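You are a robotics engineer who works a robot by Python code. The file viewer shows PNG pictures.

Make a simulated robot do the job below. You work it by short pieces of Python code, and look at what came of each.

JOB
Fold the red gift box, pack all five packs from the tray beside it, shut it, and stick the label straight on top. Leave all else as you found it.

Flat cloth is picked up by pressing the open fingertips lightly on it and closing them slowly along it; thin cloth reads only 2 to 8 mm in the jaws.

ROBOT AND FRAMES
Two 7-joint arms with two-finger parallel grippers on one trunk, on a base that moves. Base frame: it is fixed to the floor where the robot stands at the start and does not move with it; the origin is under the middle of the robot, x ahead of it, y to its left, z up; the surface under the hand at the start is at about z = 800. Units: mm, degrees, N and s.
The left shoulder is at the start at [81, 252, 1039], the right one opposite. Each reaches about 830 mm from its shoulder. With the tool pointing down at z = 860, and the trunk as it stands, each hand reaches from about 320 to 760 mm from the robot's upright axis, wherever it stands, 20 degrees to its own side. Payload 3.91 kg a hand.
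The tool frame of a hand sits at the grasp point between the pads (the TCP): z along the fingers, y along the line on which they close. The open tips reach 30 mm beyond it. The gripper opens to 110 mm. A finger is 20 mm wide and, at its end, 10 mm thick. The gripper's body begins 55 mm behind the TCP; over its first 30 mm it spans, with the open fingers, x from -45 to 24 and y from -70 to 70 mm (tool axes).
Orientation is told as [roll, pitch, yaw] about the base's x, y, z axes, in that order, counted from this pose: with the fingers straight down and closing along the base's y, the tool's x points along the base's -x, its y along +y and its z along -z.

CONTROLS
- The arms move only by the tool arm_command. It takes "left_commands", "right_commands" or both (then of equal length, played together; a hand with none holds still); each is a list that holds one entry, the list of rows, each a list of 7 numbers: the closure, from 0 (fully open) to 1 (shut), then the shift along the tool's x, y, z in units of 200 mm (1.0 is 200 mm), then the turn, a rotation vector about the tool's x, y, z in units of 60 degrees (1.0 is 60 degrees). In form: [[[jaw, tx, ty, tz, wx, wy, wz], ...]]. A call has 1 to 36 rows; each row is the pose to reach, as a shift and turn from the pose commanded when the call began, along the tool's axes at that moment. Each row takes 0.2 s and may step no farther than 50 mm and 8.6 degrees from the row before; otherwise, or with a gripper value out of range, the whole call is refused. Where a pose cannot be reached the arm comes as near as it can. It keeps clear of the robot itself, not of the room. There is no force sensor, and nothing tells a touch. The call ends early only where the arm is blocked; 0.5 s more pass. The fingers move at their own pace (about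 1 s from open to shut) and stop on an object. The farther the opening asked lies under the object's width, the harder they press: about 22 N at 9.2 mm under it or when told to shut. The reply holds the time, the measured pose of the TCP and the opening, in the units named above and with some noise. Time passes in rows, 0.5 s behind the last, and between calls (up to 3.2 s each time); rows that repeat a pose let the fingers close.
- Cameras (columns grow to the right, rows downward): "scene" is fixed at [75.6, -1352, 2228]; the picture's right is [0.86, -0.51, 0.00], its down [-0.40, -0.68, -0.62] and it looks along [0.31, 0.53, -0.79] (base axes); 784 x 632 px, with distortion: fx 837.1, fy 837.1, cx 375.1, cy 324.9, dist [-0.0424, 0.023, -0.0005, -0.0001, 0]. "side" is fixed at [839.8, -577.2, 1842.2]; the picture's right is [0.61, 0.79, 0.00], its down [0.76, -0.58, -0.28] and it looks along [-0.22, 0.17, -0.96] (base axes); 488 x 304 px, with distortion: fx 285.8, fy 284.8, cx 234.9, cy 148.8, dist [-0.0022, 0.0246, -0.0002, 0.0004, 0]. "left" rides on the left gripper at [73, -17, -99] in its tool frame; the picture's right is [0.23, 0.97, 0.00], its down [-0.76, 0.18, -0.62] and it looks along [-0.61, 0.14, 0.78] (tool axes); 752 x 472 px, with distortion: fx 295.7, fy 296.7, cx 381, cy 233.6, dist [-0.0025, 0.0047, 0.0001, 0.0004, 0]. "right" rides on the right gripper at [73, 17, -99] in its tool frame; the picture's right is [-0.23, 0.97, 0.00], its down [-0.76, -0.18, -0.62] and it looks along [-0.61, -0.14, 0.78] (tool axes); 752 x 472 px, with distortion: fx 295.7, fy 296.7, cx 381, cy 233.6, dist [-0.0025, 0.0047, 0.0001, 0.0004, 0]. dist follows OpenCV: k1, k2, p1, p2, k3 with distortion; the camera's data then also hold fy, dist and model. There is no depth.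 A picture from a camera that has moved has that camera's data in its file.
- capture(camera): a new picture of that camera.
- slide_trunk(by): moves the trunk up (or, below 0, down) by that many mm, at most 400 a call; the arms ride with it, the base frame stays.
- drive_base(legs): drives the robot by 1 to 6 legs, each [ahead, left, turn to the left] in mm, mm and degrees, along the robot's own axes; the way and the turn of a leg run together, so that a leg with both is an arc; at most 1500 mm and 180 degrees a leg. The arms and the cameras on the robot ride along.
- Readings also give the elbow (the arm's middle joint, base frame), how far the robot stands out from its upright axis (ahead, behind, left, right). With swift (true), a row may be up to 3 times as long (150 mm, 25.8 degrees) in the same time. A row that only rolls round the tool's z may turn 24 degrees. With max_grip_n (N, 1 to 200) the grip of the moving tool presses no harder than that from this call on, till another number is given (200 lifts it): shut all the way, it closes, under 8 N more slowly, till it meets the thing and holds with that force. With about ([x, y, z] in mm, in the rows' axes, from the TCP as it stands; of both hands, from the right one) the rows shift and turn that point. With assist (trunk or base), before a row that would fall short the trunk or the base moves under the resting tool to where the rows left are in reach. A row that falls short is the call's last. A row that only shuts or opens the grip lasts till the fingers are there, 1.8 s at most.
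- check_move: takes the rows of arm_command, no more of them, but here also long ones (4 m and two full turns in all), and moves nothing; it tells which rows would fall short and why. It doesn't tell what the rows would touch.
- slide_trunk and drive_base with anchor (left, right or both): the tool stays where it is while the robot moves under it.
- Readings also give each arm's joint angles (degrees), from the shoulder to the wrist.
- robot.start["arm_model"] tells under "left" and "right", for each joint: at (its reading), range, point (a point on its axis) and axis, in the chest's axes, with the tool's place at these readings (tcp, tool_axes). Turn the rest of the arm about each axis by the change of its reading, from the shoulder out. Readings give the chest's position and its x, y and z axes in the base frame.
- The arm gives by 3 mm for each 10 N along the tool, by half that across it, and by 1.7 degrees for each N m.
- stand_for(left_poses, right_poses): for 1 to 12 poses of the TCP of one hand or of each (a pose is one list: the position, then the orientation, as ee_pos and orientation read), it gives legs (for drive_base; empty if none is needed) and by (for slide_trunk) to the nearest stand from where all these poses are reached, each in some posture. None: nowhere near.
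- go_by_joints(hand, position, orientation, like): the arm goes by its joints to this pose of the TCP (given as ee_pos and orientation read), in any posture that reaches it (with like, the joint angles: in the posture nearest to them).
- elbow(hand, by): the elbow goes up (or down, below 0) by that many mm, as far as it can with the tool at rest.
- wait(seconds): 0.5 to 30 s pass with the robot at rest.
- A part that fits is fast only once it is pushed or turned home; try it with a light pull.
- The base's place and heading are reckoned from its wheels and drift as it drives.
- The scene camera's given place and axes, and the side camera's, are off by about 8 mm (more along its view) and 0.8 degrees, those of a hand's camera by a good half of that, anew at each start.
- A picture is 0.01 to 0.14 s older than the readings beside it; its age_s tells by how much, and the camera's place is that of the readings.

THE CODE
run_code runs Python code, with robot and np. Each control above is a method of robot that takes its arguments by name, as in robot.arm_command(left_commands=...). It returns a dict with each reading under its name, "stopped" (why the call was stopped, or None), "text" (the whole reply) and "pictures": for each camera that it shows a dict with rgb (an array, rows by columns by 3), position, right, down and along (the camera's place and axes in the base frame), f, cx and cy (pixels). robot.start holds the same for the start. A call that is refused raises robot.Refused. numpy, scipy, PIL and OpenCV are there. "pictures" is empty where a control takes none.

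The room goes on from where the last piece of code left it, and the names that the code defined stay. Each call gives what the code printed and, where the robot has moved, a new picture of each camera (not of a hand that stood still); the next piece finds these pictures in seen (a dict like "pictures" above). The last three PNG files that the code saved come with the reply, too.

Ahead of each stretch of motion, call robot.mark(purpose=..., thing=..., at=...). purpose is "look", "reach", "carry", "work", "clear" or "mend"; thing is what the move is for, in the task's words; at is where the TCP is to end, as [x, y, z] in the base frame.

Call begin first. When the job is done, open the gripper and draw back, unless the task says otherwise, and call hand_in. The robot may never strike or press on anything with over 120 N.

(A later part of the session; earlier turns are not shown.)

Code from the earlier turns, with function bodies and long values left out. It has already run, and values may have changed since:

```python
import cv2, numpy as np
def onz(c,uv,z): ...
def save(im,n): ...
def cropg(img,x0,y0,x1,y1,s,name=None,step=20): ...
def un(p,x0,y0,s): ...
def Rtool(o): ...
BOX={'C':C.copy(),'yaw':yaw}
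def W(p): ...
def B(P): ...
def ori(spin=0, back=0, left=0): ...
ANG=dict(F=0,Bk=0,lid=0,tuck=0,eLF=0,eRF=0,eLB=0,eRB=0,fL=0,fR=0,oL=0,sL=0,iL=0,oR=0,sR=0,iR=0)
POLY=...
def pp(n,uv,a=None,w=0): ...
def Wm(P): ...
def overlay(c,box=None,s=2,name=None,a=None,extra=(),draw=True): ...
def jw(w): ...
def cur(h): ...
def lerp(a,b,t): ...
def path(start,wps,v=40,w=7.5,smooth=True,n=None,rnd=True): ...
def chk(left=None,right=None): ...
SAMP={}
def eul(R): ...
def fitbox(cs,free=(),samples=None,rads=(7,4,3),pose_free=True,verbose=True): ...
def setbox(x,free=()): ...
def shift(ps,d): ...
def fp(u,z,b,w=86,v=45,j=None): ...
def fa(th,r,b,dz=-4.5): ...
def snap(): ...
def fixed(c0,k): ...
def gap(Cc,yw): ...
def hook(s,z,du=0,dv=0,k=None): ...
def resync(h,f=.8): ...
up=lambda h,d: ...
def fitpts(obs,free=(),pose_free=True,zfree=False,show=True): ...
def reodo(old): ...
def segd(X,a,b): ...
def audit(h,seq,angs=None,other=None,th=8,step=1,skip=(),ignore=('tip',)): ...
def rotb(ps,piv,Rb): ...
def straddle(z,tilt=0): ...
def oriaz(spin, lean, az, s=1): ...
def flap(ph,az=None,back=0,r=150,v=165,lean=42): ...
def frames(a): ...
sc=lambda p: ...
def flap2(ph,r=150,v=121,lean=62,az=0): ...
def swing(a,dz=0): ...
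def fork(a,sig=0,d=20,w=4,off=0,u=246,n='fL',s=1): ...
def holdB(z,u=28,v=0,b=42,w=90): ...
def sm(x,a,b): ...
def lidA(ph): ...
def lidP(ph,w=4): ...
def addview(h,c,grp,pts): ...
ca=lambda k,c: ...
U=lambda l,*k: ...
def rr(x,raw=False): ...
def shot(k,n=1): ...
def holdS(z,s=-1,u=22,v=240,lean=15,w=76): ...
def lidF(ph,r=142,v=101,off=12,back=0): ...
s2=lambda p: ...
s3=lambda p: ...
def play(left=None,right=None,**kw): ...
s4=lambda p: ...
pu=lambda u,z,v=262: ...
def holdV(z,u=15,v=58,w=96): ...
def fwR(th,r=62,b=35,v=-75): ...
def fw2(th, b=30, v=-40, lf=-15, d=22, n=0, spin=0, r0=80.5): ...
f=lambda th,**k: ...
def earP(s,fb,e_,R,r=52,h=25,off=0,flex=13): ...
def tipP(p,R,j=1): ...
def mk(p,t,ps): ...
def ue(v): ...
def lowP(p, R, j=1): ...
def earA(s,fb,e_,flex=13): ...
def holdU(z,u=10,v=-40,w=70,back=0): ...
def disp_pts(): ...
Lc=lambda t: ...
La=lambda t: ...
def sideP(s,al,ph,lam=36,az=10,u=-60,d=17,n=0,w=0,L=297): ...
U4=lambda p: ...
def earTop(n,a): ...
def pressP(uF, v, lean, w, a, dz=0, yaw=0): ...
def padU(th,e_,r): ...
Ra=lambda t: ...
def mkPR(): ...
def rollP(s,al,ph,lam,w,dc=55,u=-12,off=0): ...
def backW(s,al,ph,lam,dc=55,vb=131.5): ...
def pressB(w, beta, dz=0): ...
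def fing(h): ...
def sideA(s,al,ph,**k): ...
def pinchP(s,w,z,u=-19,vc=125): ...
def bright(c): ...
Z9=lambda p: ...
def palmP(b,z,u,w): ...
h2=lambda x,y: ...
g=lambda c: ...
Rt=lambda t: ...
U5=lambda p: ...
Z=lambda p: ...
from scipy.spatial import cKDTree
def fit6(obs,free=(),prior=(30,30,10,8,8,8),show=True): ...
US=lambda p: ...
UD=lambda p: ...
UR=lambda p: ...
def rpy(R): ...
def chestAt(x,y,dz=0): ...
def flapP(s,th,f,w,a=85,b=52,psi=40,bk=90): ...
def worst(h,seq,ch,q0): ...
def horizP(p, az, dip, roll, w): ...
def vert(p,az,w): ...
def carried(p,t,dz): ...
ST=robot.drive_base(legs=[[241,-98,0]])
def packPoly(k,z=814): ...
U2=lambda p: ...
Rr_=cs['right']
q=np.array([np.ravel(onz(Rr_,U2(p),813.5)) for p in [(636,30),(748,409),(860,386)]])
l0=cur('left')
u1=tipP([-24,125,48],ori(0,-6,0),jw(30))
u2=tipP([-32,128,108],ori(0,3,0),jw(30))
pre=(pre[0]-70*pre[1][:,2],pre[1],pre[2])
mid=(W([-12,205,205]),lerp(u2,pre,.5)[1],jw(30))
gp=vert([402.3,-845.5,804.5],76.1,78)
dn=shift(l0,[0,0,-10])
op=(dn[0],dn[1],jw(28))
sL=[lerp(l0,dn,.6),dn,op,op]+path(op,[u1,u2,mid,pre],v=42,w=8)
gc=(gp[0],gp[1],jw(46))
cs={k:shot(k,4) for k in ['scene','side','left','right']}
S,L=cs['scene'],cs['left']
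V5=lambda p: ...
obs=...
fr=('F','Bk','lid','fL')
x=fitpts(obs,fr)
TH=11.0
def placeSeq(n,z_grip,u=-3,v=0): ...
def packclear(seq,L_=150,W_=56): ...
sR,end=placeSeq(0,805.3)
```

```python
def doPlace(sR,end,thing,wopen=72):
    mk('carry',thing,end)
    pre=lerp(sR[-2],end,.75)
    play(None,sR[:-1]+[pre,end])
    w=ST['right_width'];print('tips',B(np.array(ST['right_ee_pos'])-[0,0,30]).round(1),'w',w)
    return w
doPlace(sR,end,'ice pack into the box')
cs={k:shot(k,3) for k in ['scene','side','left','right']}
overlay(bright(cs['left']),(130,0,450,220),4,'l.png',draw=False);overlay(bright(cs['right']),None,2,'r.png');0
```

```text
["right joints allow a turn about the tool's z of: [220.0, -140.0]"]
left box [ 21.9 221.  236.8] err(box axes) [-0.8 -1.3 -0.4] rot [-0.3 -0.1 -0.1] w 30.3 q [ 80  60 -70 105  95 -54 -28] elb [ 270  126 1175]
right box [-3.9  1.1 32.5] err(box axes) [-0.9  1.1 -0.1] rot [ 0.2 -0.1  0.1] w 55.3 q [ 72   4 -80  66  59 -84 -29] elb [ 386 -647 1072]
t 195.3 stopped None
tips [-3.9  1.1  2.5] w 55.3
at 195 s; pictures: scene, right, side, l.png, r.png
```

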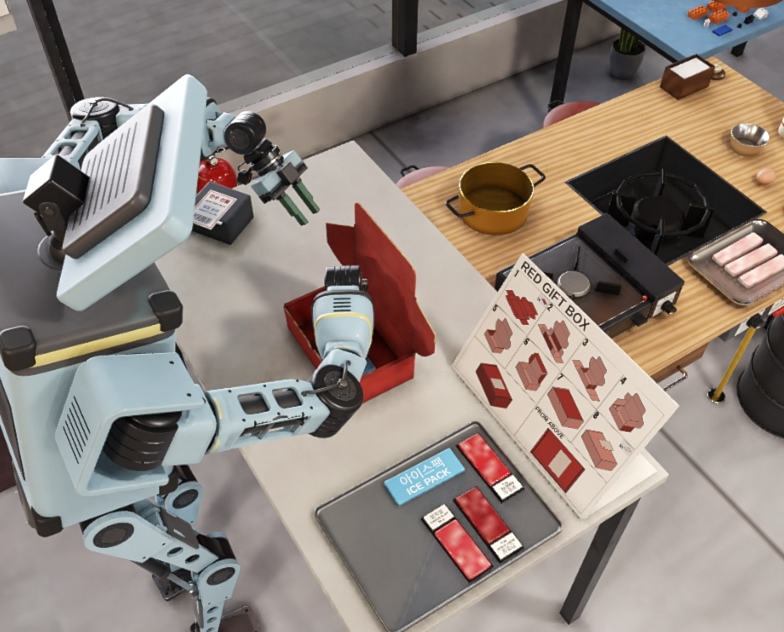

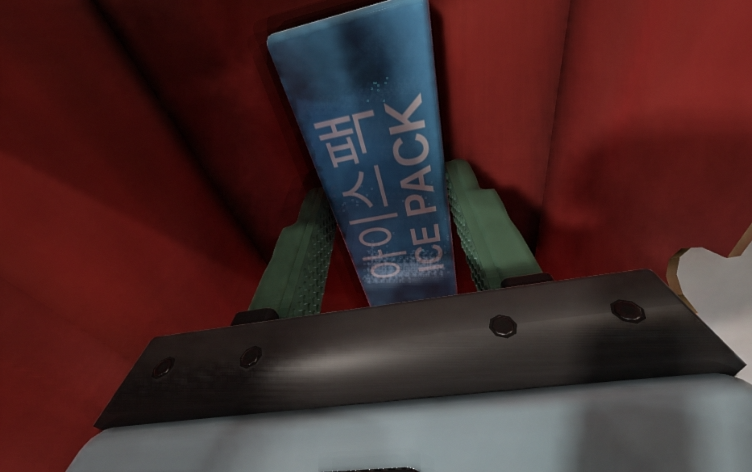

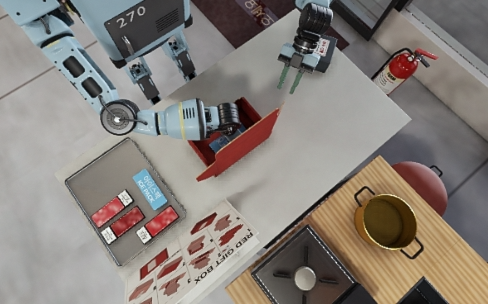

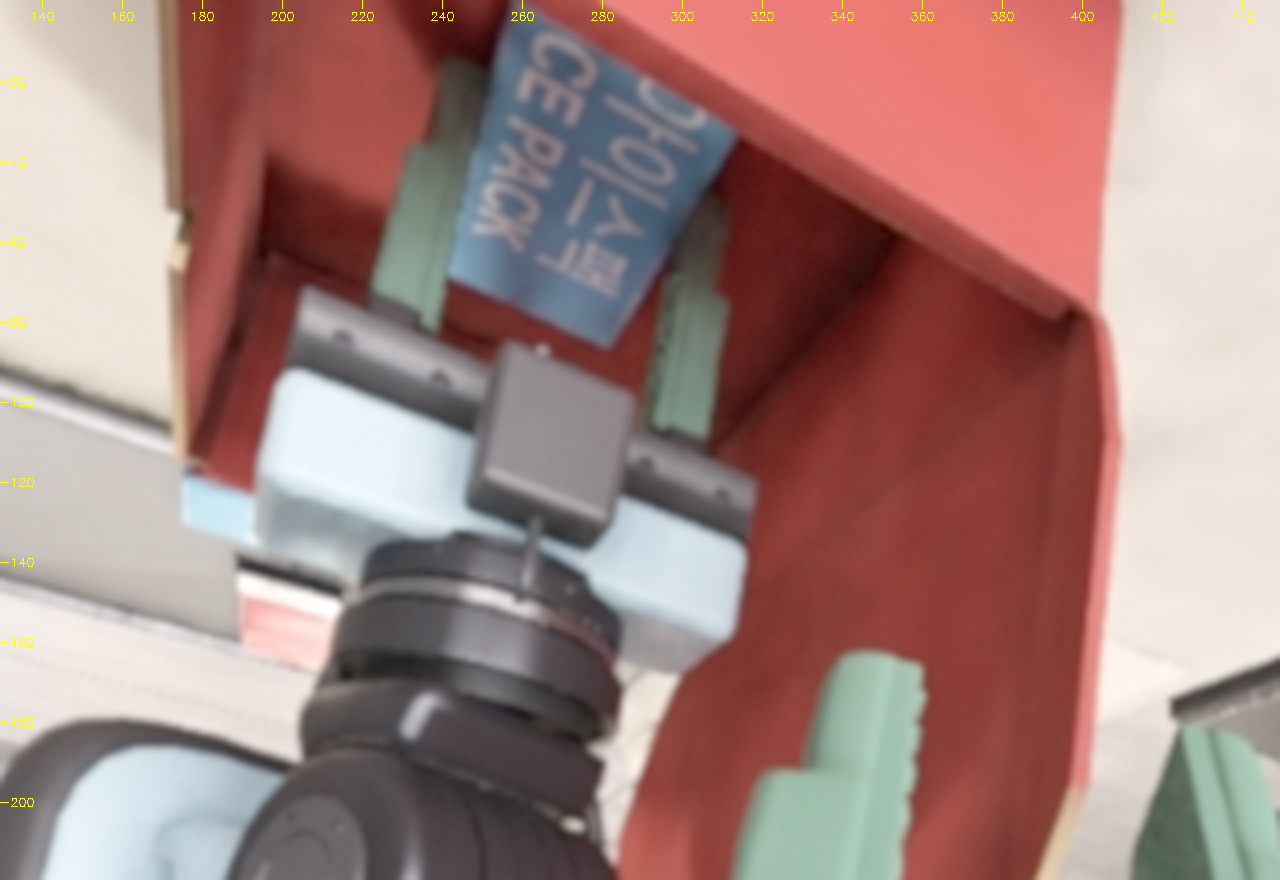

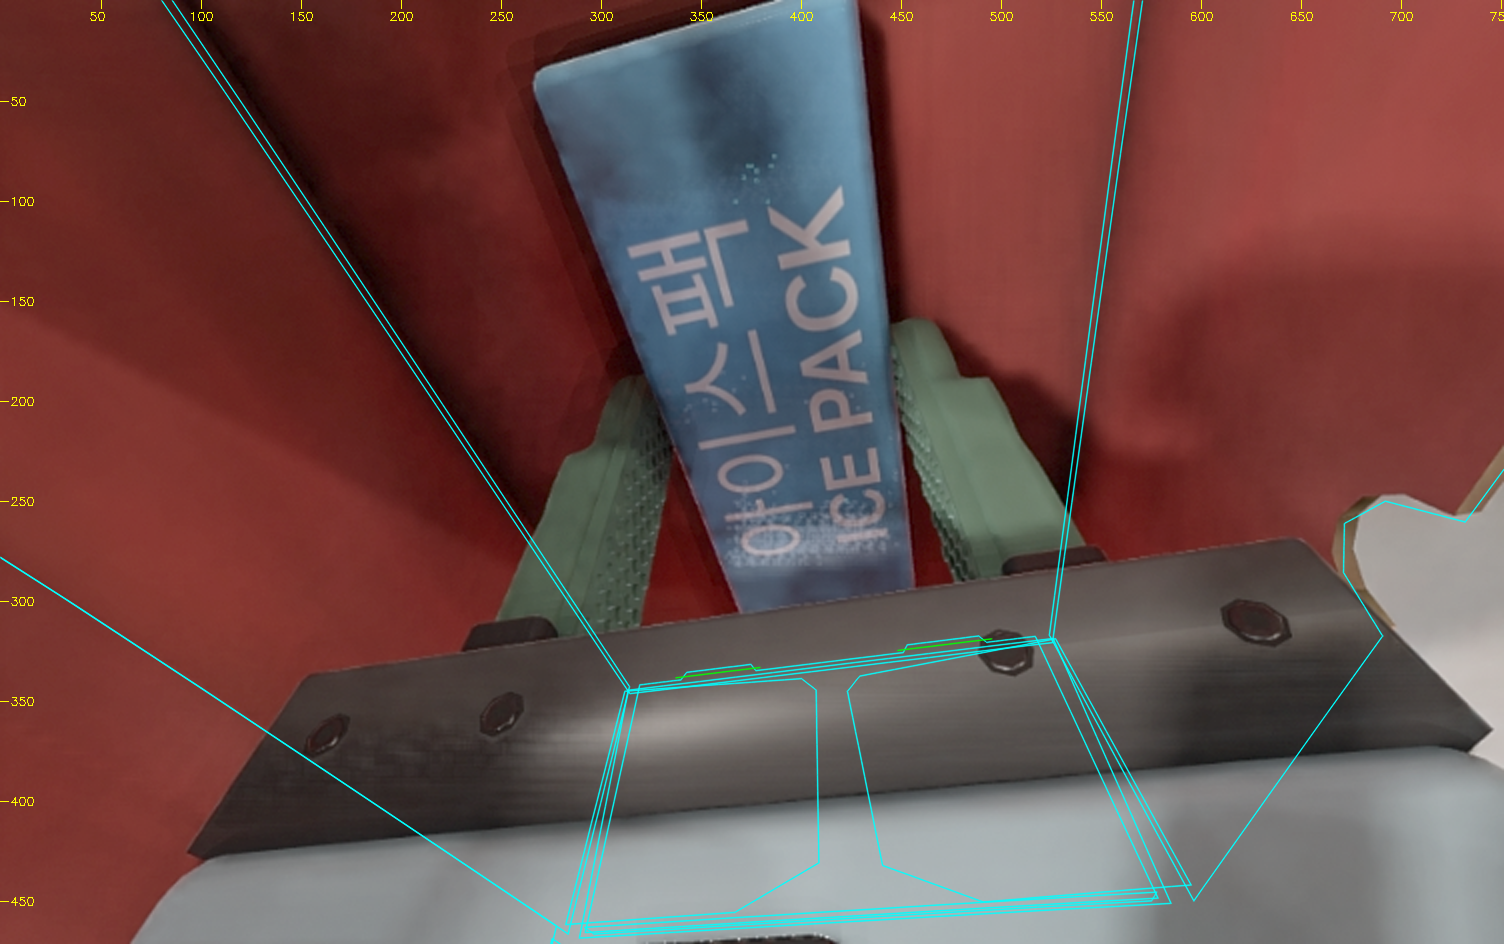

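```python
def reachSeq(c,az,w,zt,wopen=None):
    r0=cur('right');b0=B(r0[0]+30*r0[1][:,2]);j=jw(wopen or w);op=(r0[0],r0[1],j)
    tgt=vert([c[0],c[1],zt],az,w);ab=vert([c[0],c[1]+8,max(zt+35,872)],az,w)
    up=tipP([b0[0]-2,b0[1]-14,106],r0[1],j)
    pm=tipP([min(b0[0]-4,B(tgt[0])[0]*.5),-215,108],lerp(r0,tgt,.45)[1],jw(w))
    return [op]+path(op,[up,pm,ab,tgt],v=46,w=8)
sR=reachSeq([512.5,-873.8],93.5,63,832,wopen=68)
audit('right',sR,None,cur('left'),th=12,step=1,ignore=('xx',))
mk('reach','meat pack on the tray',sR[-1]);play(None,sR)
cs={k:shot(k,3) for k in ['scene','right','left']}
def tipfoot(h,z):
    P=np.array(ST[h+'_ee_pos']);R=Rtool(ST[h+'_orientation']);w=ST[h+'_width'];out=[]
    for s in (1,-1):
        X=np.array([P+R@[a,s*(w/2+b),30] for a,b in [(10,0),(10,10),(-10,10),(-10,0),(10,0)]]);X[:,2]=z;out.append(X)
    return out
overlay(cs['right'],(150,0,600,330),3,'r.png',extra=[packPoly(k) for k in ('m1','m2')]+tipfoot('right',805),draw=False);print(ST['right_ee_pos'],ST['right_orientation'])
```

```text
0 ik 0.0 27 elz 1088 {'tip+:base': 3.6, 'tip-:base': 3.6, 'zmin': 2.6, 'fore': 73}
1 ik 0.0 29 elz 1114 {'zmin': 29.5, 'fore': 71}
2 ik 0.0 32 elz 1151 {'zmin': 73.7, 'fore': 68}
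3 ik 0.0 34 elz 1177 {'zmin': 102.3, 'fore': 75}
4 ik 0.0 34 elz 1184 {'zmin': 106.7, 'fore': 93}
5 ik 0.0 35 elz 1188 {'zmin': 107.2, 'fore': 120}
6 ik 0.0 35 elz 1191 {'zmin': 107.3, 'fore': 152}
7 ik 0.0 36 elz 1193 {'zmin': 105.4, 'fore': 176}
8 ik 0.0 37 elz 1193 {'zmin': 99.9, 'fore': 201}
9 ik 0.0 38 elz 1193 {'zmin': 93.1, 'fore': 228}
10 ik 0.0 39 elz 1191 {'zmin': 86.2, 'fore': 256}
11 ik 0.0 40 elz 1190 {'zmin': 79.4, 'fore': 285}
12 ik 0.0 42 elz 1190 {'zmin': 71.0, 'fore': 314}
13 ik 0.0 45 elz 1181 {'zmin': 45.8, 'fore': 330}
14 ik 0.0 47 elz 1173 {'zmin': 28.0, 'fore': 328}
["right joints allow a turn about the tool's z of: [250.0, -100.0]"]
left box [ 21.8 221.2 236.9] err(box axes) [-0.9 -1.1 -0.3] rot [-0.3 -0.1 -0.1] w 30.3 q [ 80  60 -70 105  95 -54 -28] elb [ 273  127 1174]
right box [ -54.  -480.1   56.5] err(box axes) [-1.   2.7 -1.5] rot [-0.1  0.2  0.3] w 63.5 q [ 63  67 -70  88  76 -73 -73] elb [ 229 -946 1147]
t 199.0 stopped None
[511.5, -871.1, 860.5] [0.2, 0.1, 93.8]
at 199 s; pictures: scene, right, side, r.png
```

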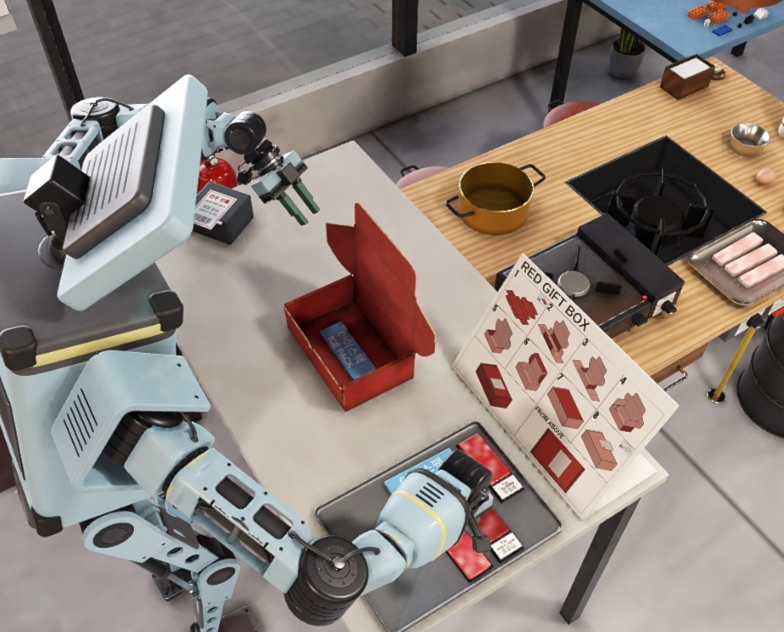

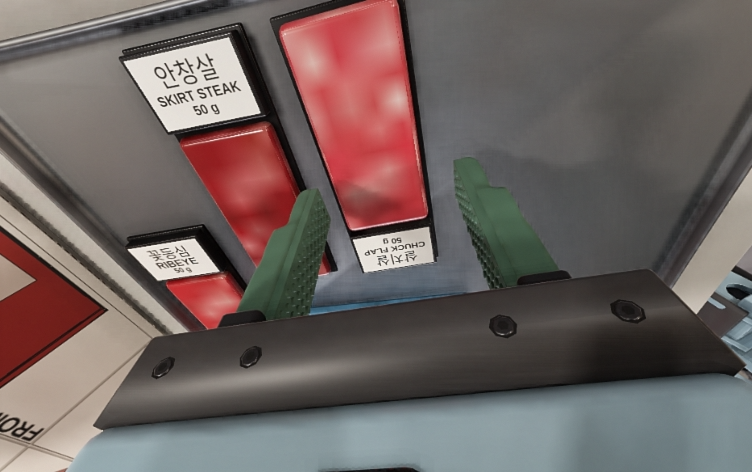

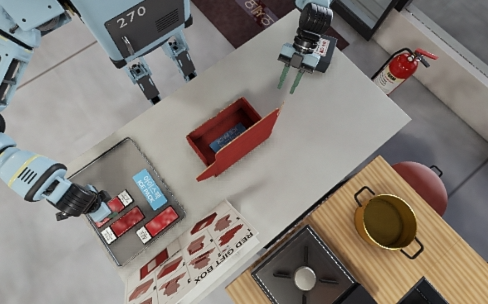

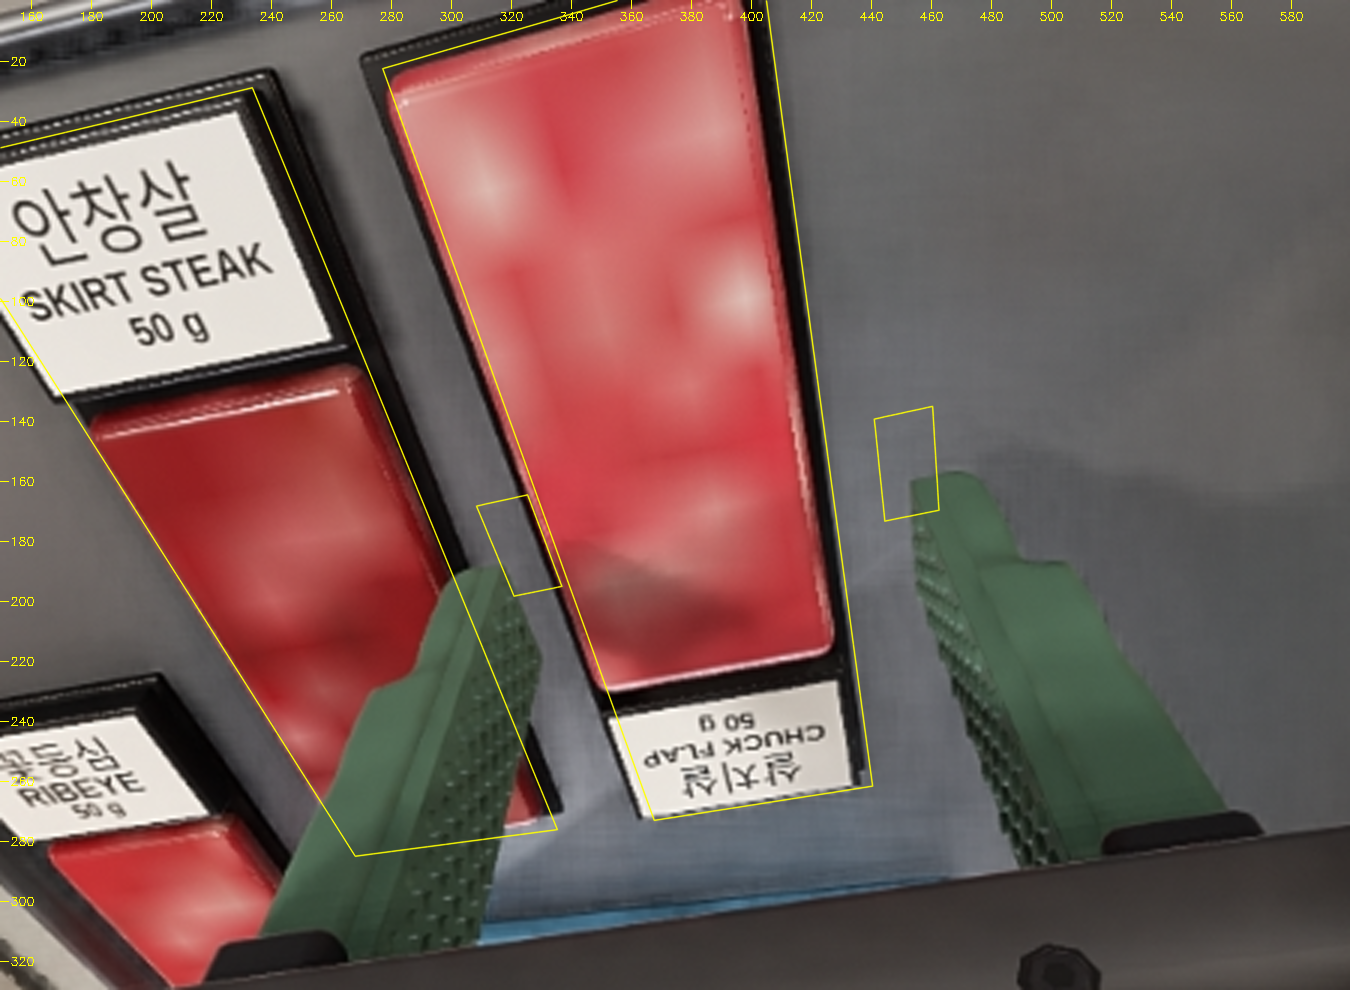

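```python
def grip(c,az,w,wc,z=805.0,thing='pack'):
    gp=vert([c[0],c[1],z],az,w);r0=cur('right');m=(np.r_[gp[0][:2],(gp[0][2]+r0[0][2])/2+2],gp[1],gp[2])
    mk('reach',thing,gp);play(None,[m,gp,gp,(gp[0],gp[1],jw(wc))])
    print(ST['right_ee_pos'],ST['right_width']);return ST['right_ee_pos'][2]-30
zg=grip([515.5,-875.0],93.5,63,42,thing='meat pack on the tray')
Rr_=shot('right',3);overlay(Rr_,(150,0,600,330),3,'r.png',extra=tipfoot('right',805),draw=False);0
```

```text
["right joints allow a turn about the tool's z of: [250.0, -100.0]"]
left box [ 21.9 221.1 236.7] err(box axes) [-0.8 -1.2 -0.5] rot [-0.3  0.  -0.1] w 30.3 q [ 80  60 -70 105  95 -54 -28] elb [ 273  127 1174]
right box [ -50.  -480.5   30.4] err(box axes) [ 0.   3.6 -0.6] rot [-0.1  0.3  0.3] w 55.1 q [ 61  64 -70  84  75 -71 -74] elb [ 236 -938 1135]
t 200.3 stopped None
[515.5, -871.4, 834.4] 55.1
at 200 s; pictures: scene, right, side, r.png
```

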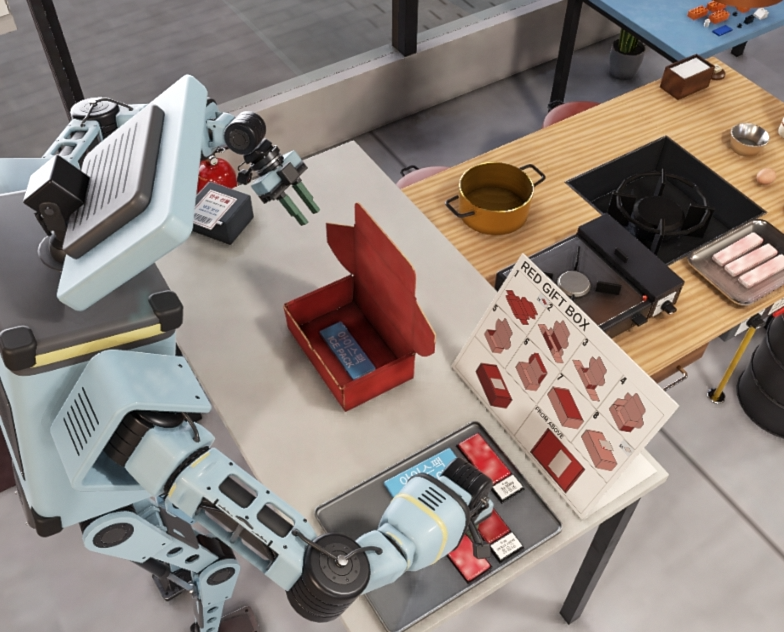

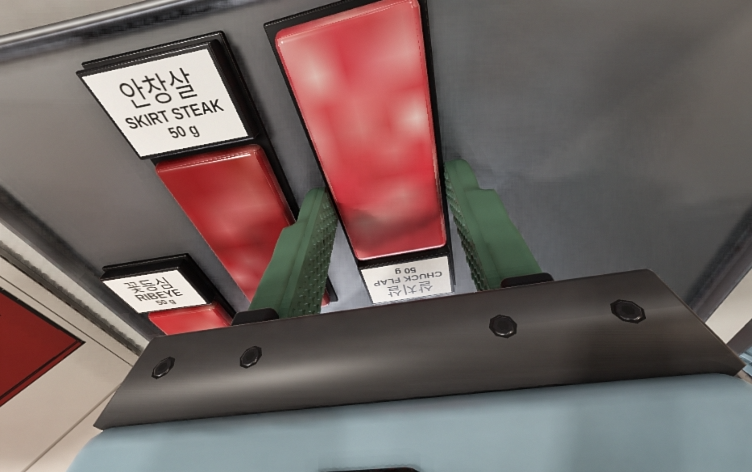

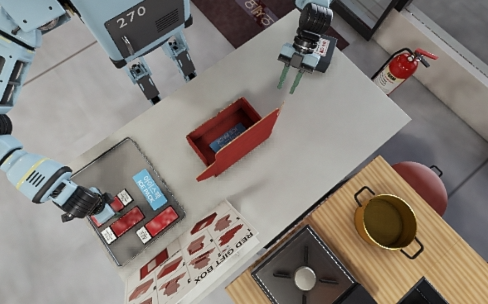

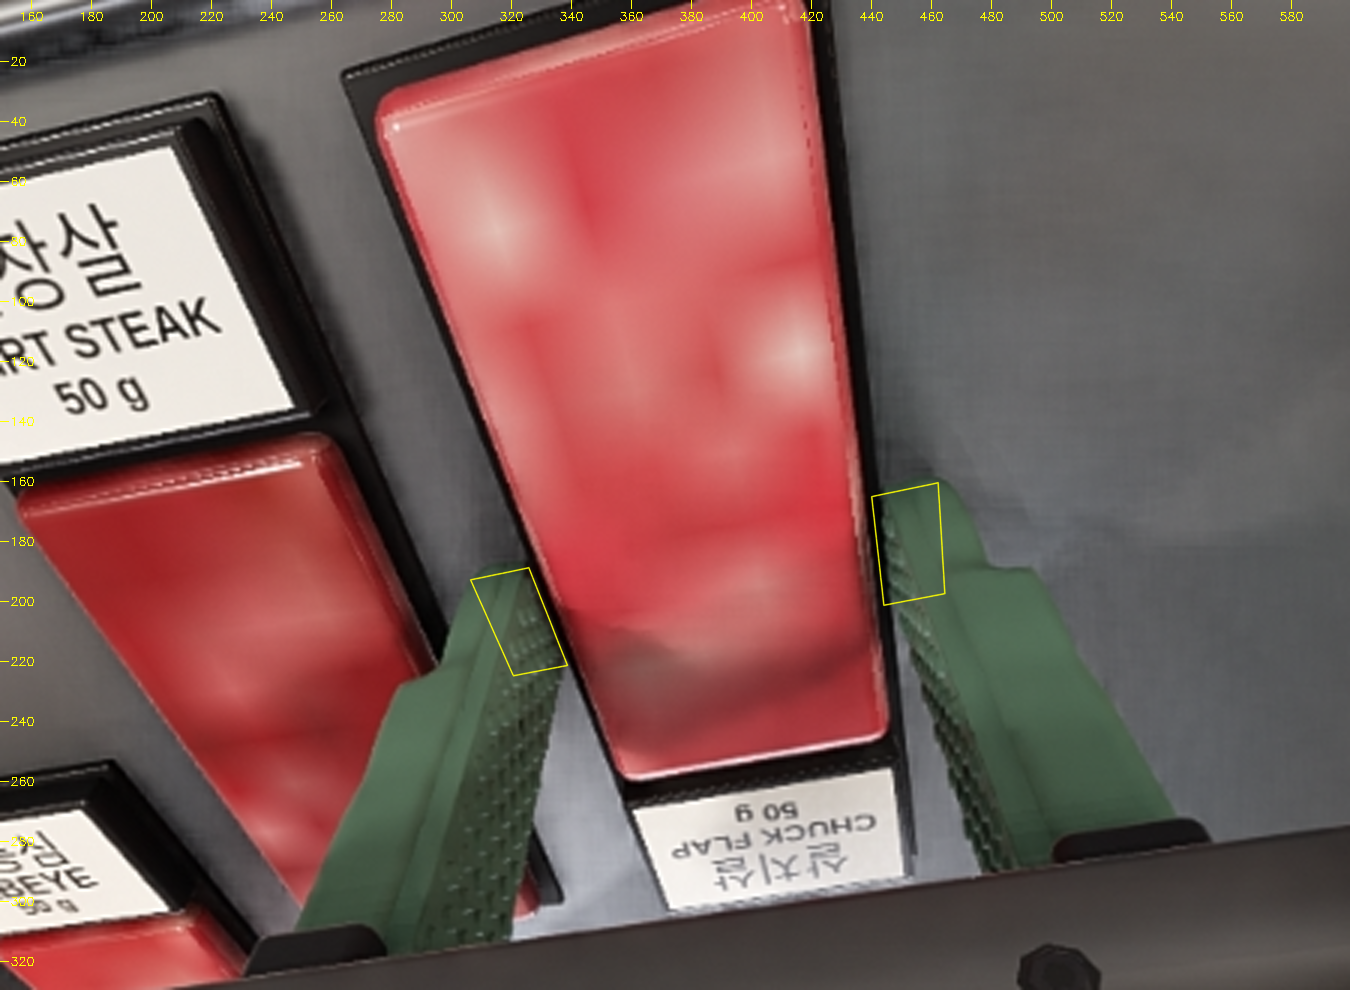

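```python
resync('right',.6)
sR,end=placeSeq(1,zg,u=-3.5,v=0);print(packclear(sR))
doPlace(sR,end,'meat pack into the box')
cs={k:shot(k,3) for k in ['scene','side','left','right']}
overlay(bright(cs['left']),(170,0,370,140),6,'l.png',draw=False);overlay(bright(cs['right']),(150,0,600,330),3,'r.png',draw=False);0
```

```text
[268, 234, 193, 155, 120, 88, 54, 37, 36, 34, 33, 32, 42, 46, 48]
["right joints allow a turn about the tool's z of: [220.0, -150.0]"]
left box [ 22.  221.  236.8] err(box axes) [-0.7 -1.3 -0.4] rot [-0.3 -0.1 -0.1] w 30.3 q [ 80  60 -70 105  95 -54 -28] elb [ 273  127 1174]
right box [-1.9 -0.7 42.6] err(box axes) [ 1.6 -0.7 -0.1] rot [ 0.1 -0.2  0.2] w 55.1 q [ 73   4 -79  68  59 -85 -29] elb [ 392 -650 1076]
t 203.9 stopped None
tips [-1.9 -0.7 12.6] w 55.1
at 204 s; pictures: scene, right, side, l.png, r.png
```

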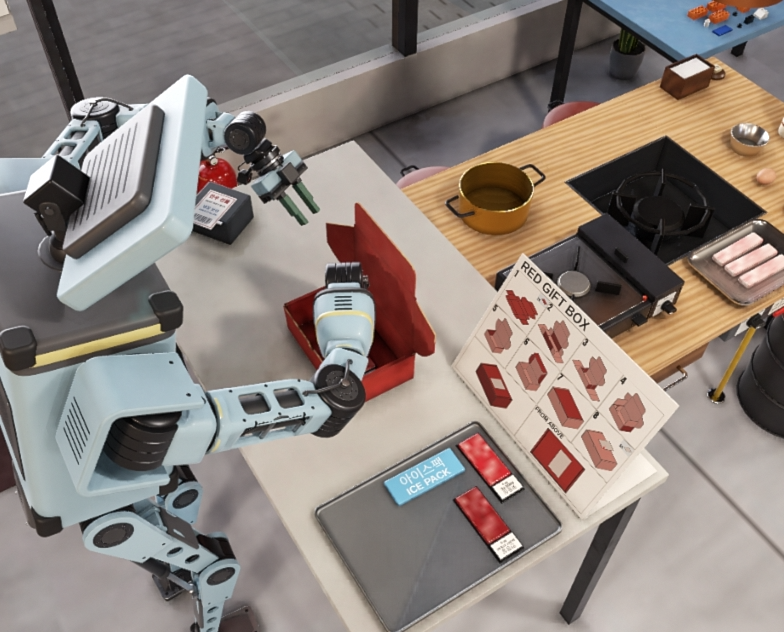

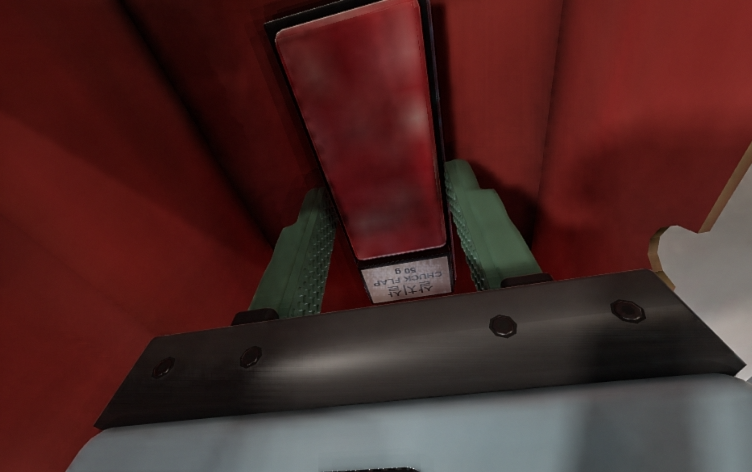

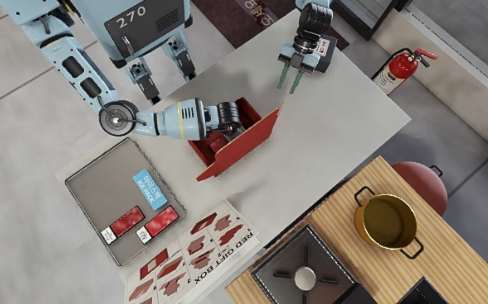

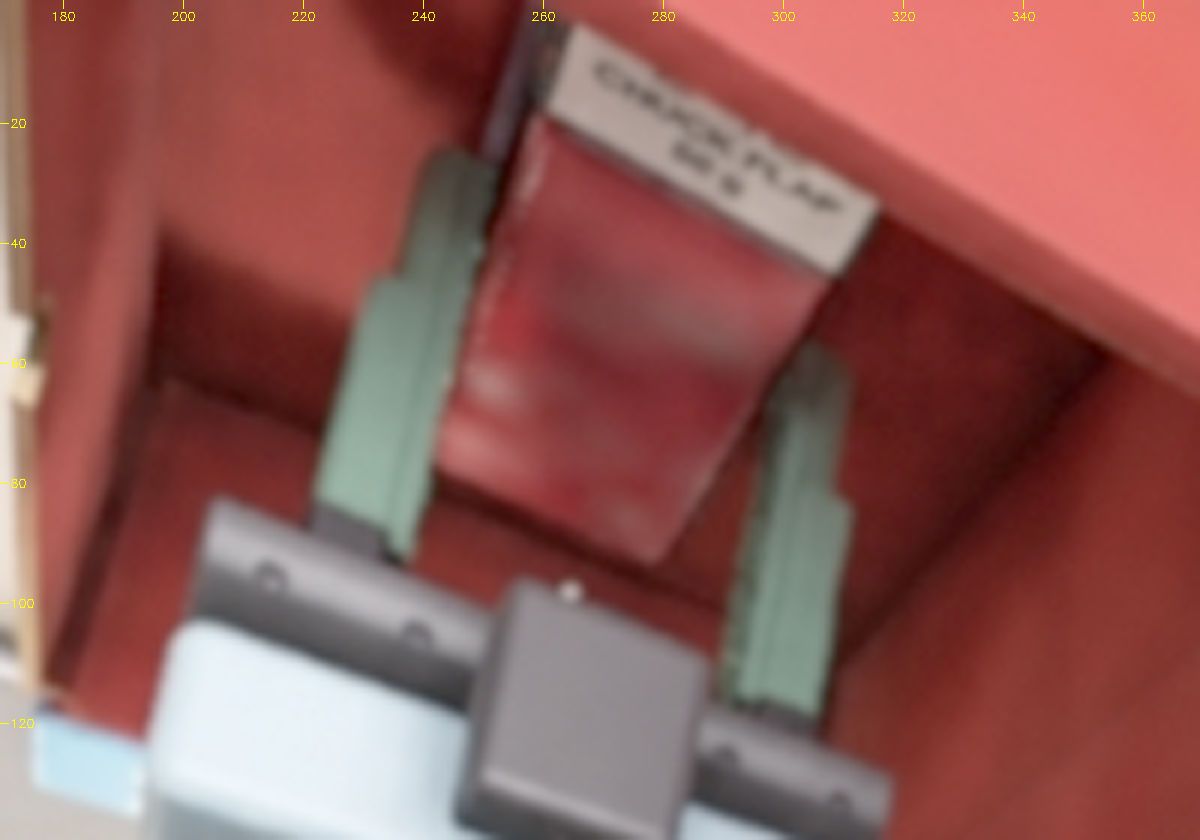

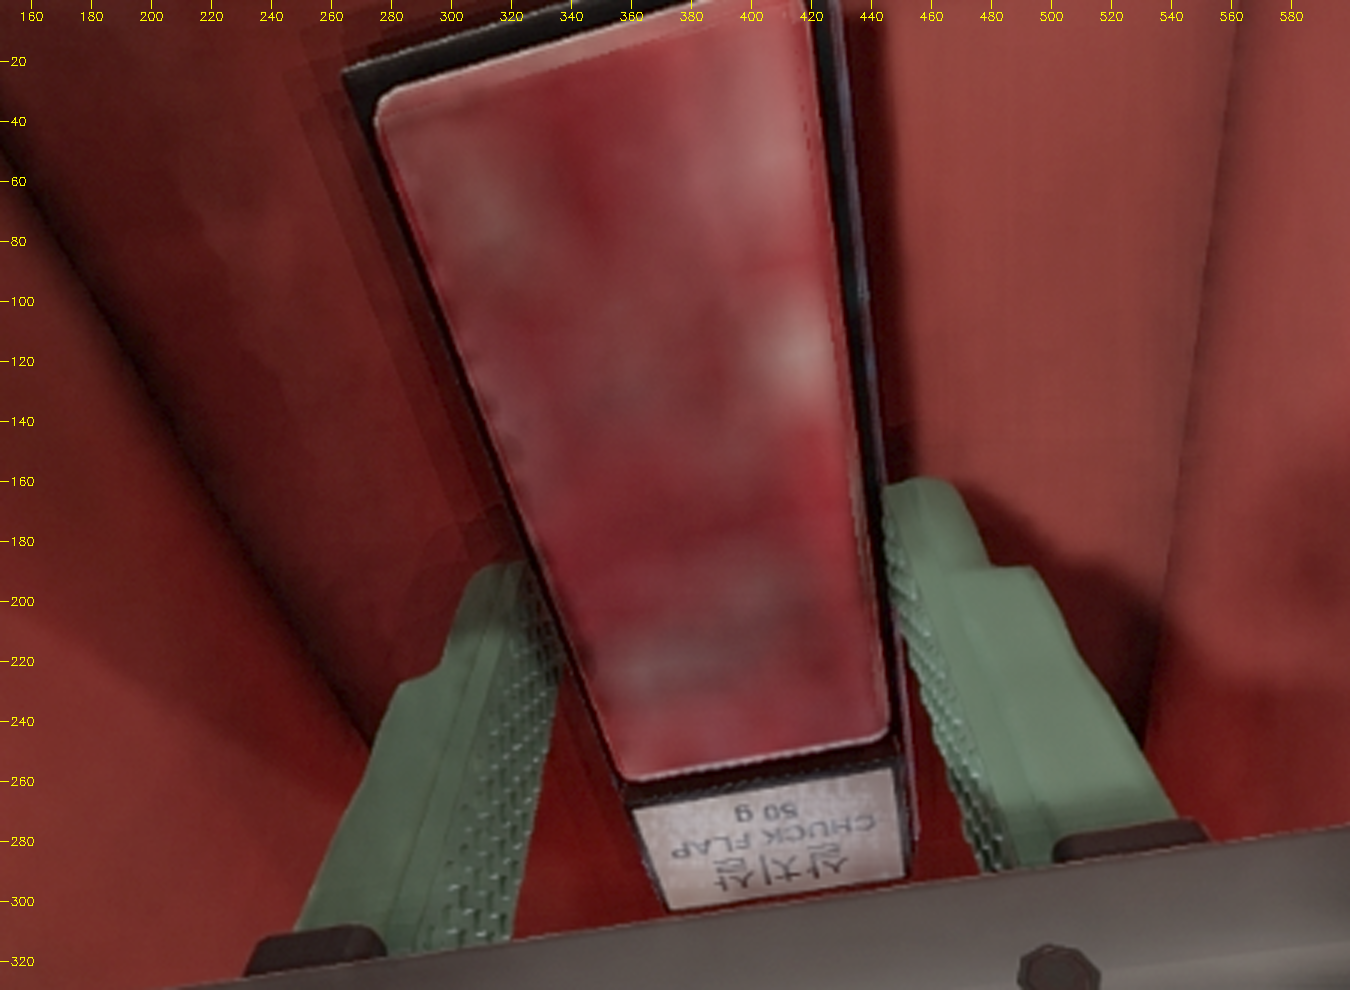

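```python
L_before=cs['left']
sR=reachSeq([585.0,-874.0],91.5,76,805.5,wopen=70)
audit('right',sR,None,cur('left'),th=12,step=3,ignore=('xx',));chk(None,sR)
gp=sR[-1];sR=sR[:-1]+[lerp(sR[-2],gp,.75),gp,gp,(gp[0],gp[1],jw(45))]
mk('reach','second meat pack on the tray',gp);play(None,sR)
zg=ST['right_ee_pos'][2]-30;print(ST['right_ee_pos'],ST['right_width'])
cs={k:shot(k,4) for k in ['scene','side','left','right']}
a=overlay(bright(L_before),(230,0,330,110),7,None,draw=False);b=overlay(bright(cs['left']),(230,0,330,110),7,None,draw=False);save(np.hstack([a,b]),'l.png')
overlay(bright(cs['right']),(0,0,500,380),3,'r.png',draw=False,extra=[packPoly('m3')]);0
```

```text
0 ik 0.0 28 elz 1095 {'zmin': 12.7, 'fore': 73}
3 ik 0.0 34 elz 1177 {'zmin': 103.2, 'fore': 74}
6 ik 0.0 35 elz 1191 {'zmin': 107.3, 'fore': 140}
9 ik 0.0 38 elz 1191 {'zmin': 94.5, 'fore': 199}
12 ik 0.0 41 elz 1184 {'zmin': 74.7, 'fore': 265}
15 ik 0.0 47 elz 1145 {'zmin': 1.5, 'fore': 277}
16 rows: every row is in reach
["right joints allow a turn about the tool's z of: [260.0, -90.0]"]
left box [ 21.9 221.  236.7] err(box axes) [-0.8 -1.3 -0.5] rot [-0.3 -0.  -0.1] w 30.3 q [ 80  60 -70 105  95 -54 -28] elb [ 273  127 1174]
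right box [  19.7 -484.8   29.9] err(box axes) [ 0.2 -1.  -1.6] rot [ 0.3 -0.2 -0.3] w 55.1 q [ 67  52 -69  64  75 -74 -82] elb [ 293 -898 1117]
t 208.7 stopped None
[585.2, -875.0, 833.9] 55.1
at 209 s; pictures: scene, right, side, l.png, r.png
```

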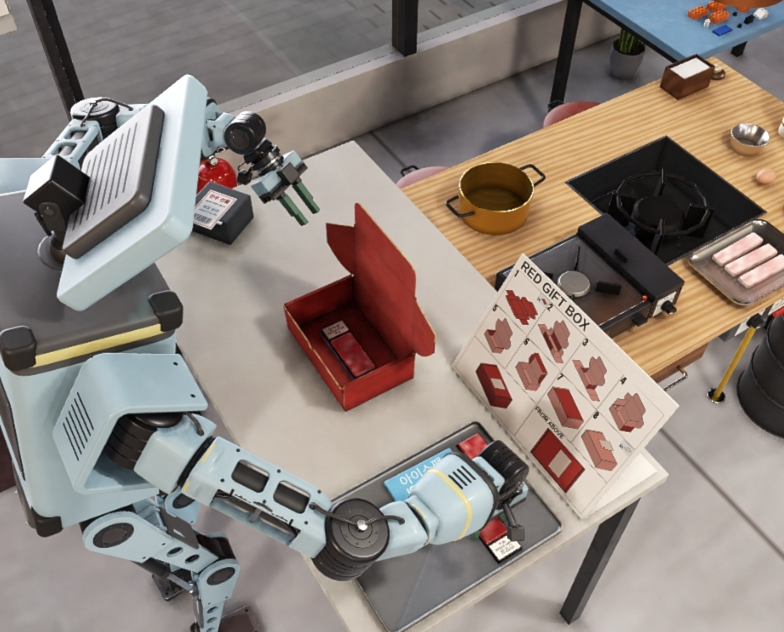

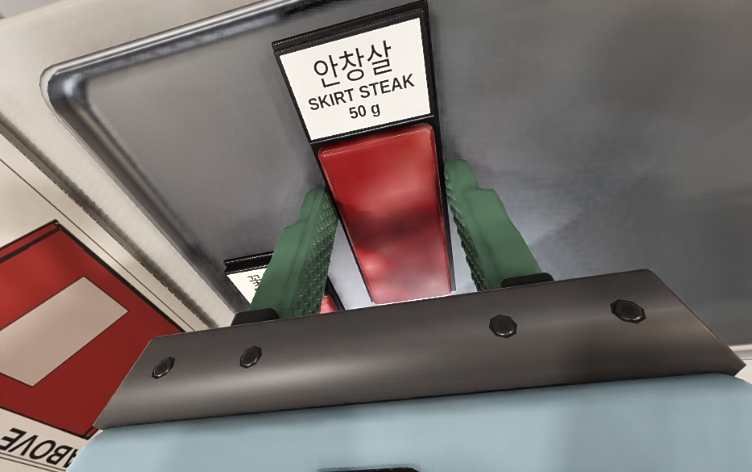

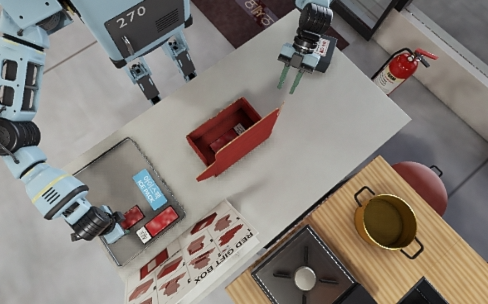

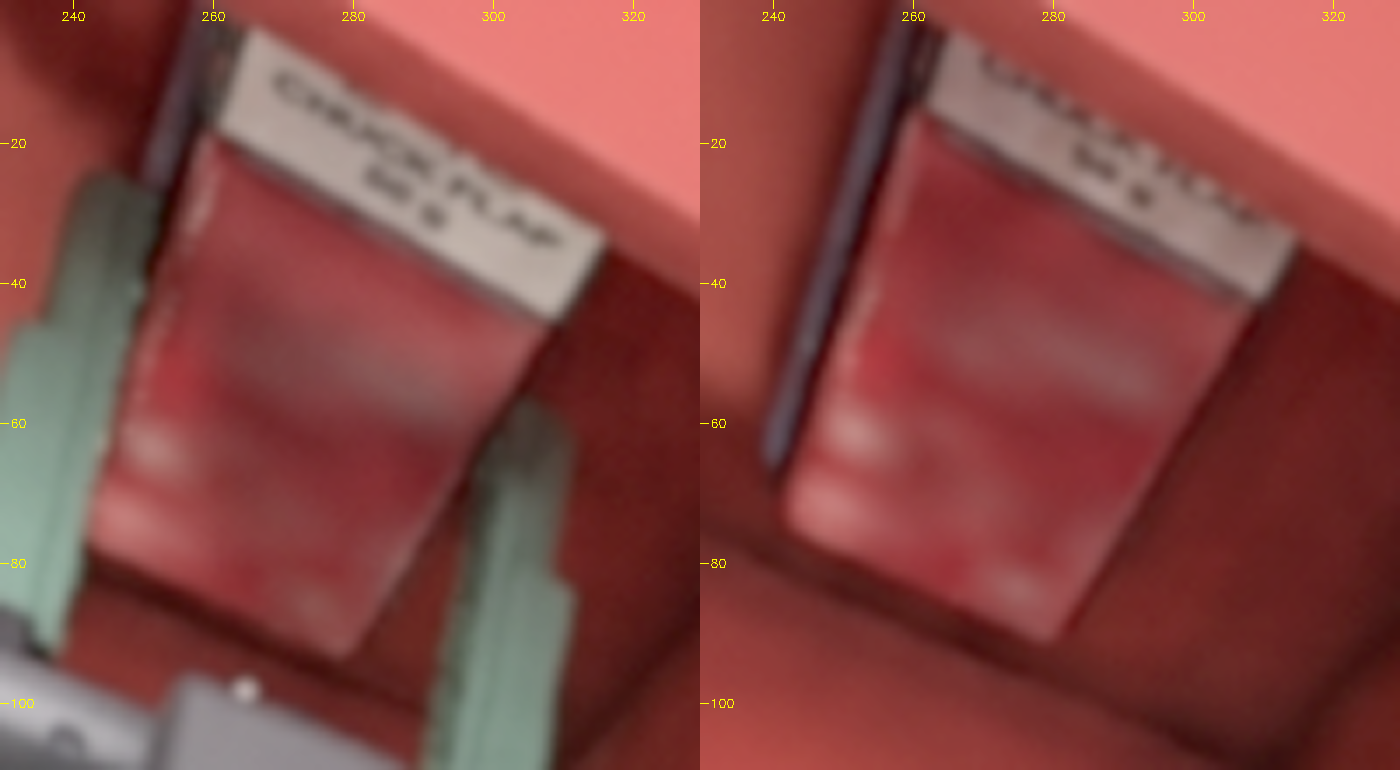

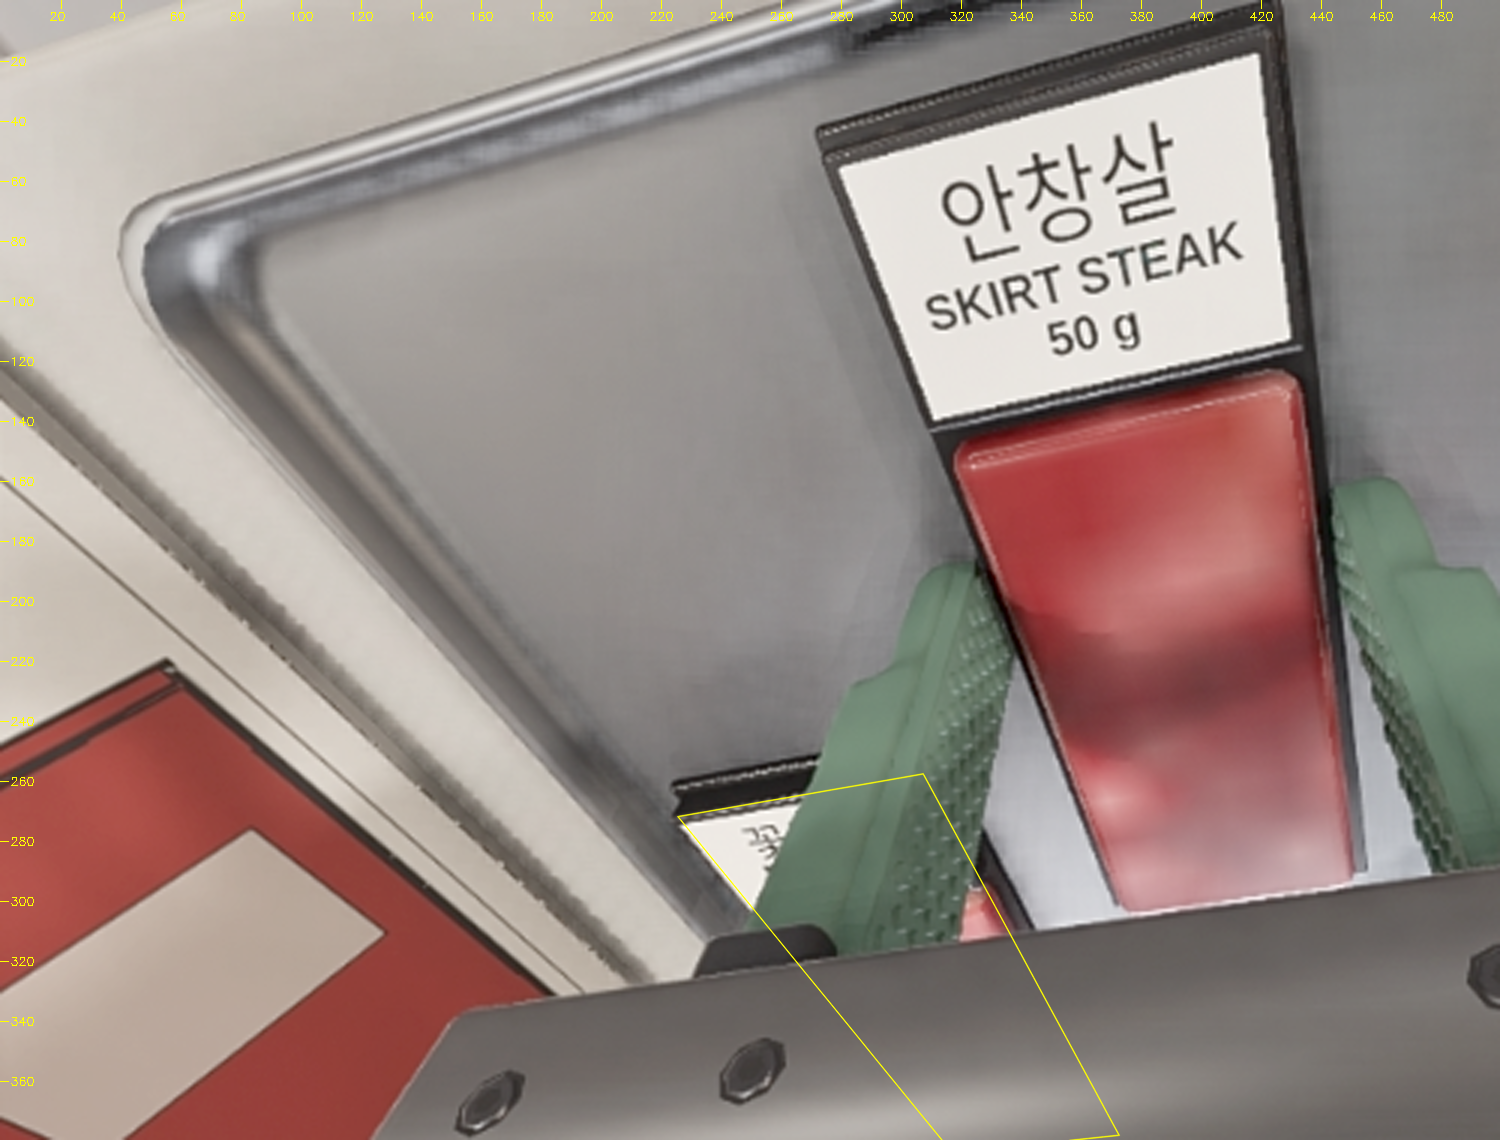

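```python
Rr_=cs['right'];T3=lambda p:un(p,0,0,3)
for nm,p,z in [('floor edge',(545,660),804),('floor edge',(330,380),804),('fillet',(520,670),806),('rim inner',(495,685),813),('rim inner',(495,685),816),('rim outer',(470,700),813),('rim outer',(470,700),816),('rim outer',(690,935),814),('m3 card corner',(672,783),805.5)]:
    print(nm,z,np.ravel(onz(Rr_,T3(p),z)).round(1))
S=cs['scene'];cropg(S['rgb'],455,415,545,510,14,'sc.png',step=10)
resync('right',.6)
TH=10.0
def placeSeq(n,z_grip,u=-3,v=0):
    r0=cur('right');j=r0[2];p0=r0[0]+30*r0[1][:,2];Rb=ori(90)
    zt=n*TH+(z_grip-804.3)
    end=tipP([u,v,zt],Rb,j);ab=tipP([u-2,v-6,112],Rb,j)
    pm=tipP([min(u-4,B(p0)[0]*.35),-235,120],Rb,j)
    up=(r0[0]+[0,4,55],lerp(r0,pm,.1)[1],j)
    return path(r0,[up,pm,ab,end],v=46,w=8),end
sR,end=placeSeq(2,zg,u=-4,v=1);print(packclear(sR))
doPlace(sR,end,'second meat pack into the box')
cs2={k:shot(k,4) for k in ['left','right']}
overlay(bright(cs2['left']),(170,0,370,140),6,'l.png',draw=False);0
```

```text
floor edge 804 [ 694.8 -880.   804. ]
floor edge 804 [ 694.2 -930.5  804. ]
fillet 806 [ 698.6 -880.1  806. ]
rim inner 813 [ 697.6 -882.   813. ]
rim inner 816 [ 694.3 -883.8  816. ]
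rim outer 813 [ 704. -880.  813.]
rim outer 816 [ 700.6 -881.8  816. ]
rim outer 814 [ 699.9 -813.1  814. ]
m3 card corner 805.5 [ 687.3 -848.9  805.5]
[250, 215, 174, 135, 100, 73, 57, 37, 36, 35, 33, 31, 41, 47, 47]
["right joints allow a turn about the tool's z of: [220.0, -150.0]"]
left box [ 22.  221.1 236.8] err(box axes) [-0.7 -1.2 -0.4] rot [-0.3 -0.1  0.1] w 30.3 q [ 80  60 -70 105  95 -54 -28] elb [ 274  126 1174]
right box [-5.1  2.6 51. ] err(box axes) [-1.1  1.6  1.4] rot [ 0.  -0.2  0.1] w 55.1 q [ 73   5 -79  69  60 -86 -28] elb [ 390 -650 1076]
t 212.2 stopped None
tips [-5.1  2.6 21. ] w 55.1
at 212 s; pictures: scene, right, side, sc.png, l.png
```

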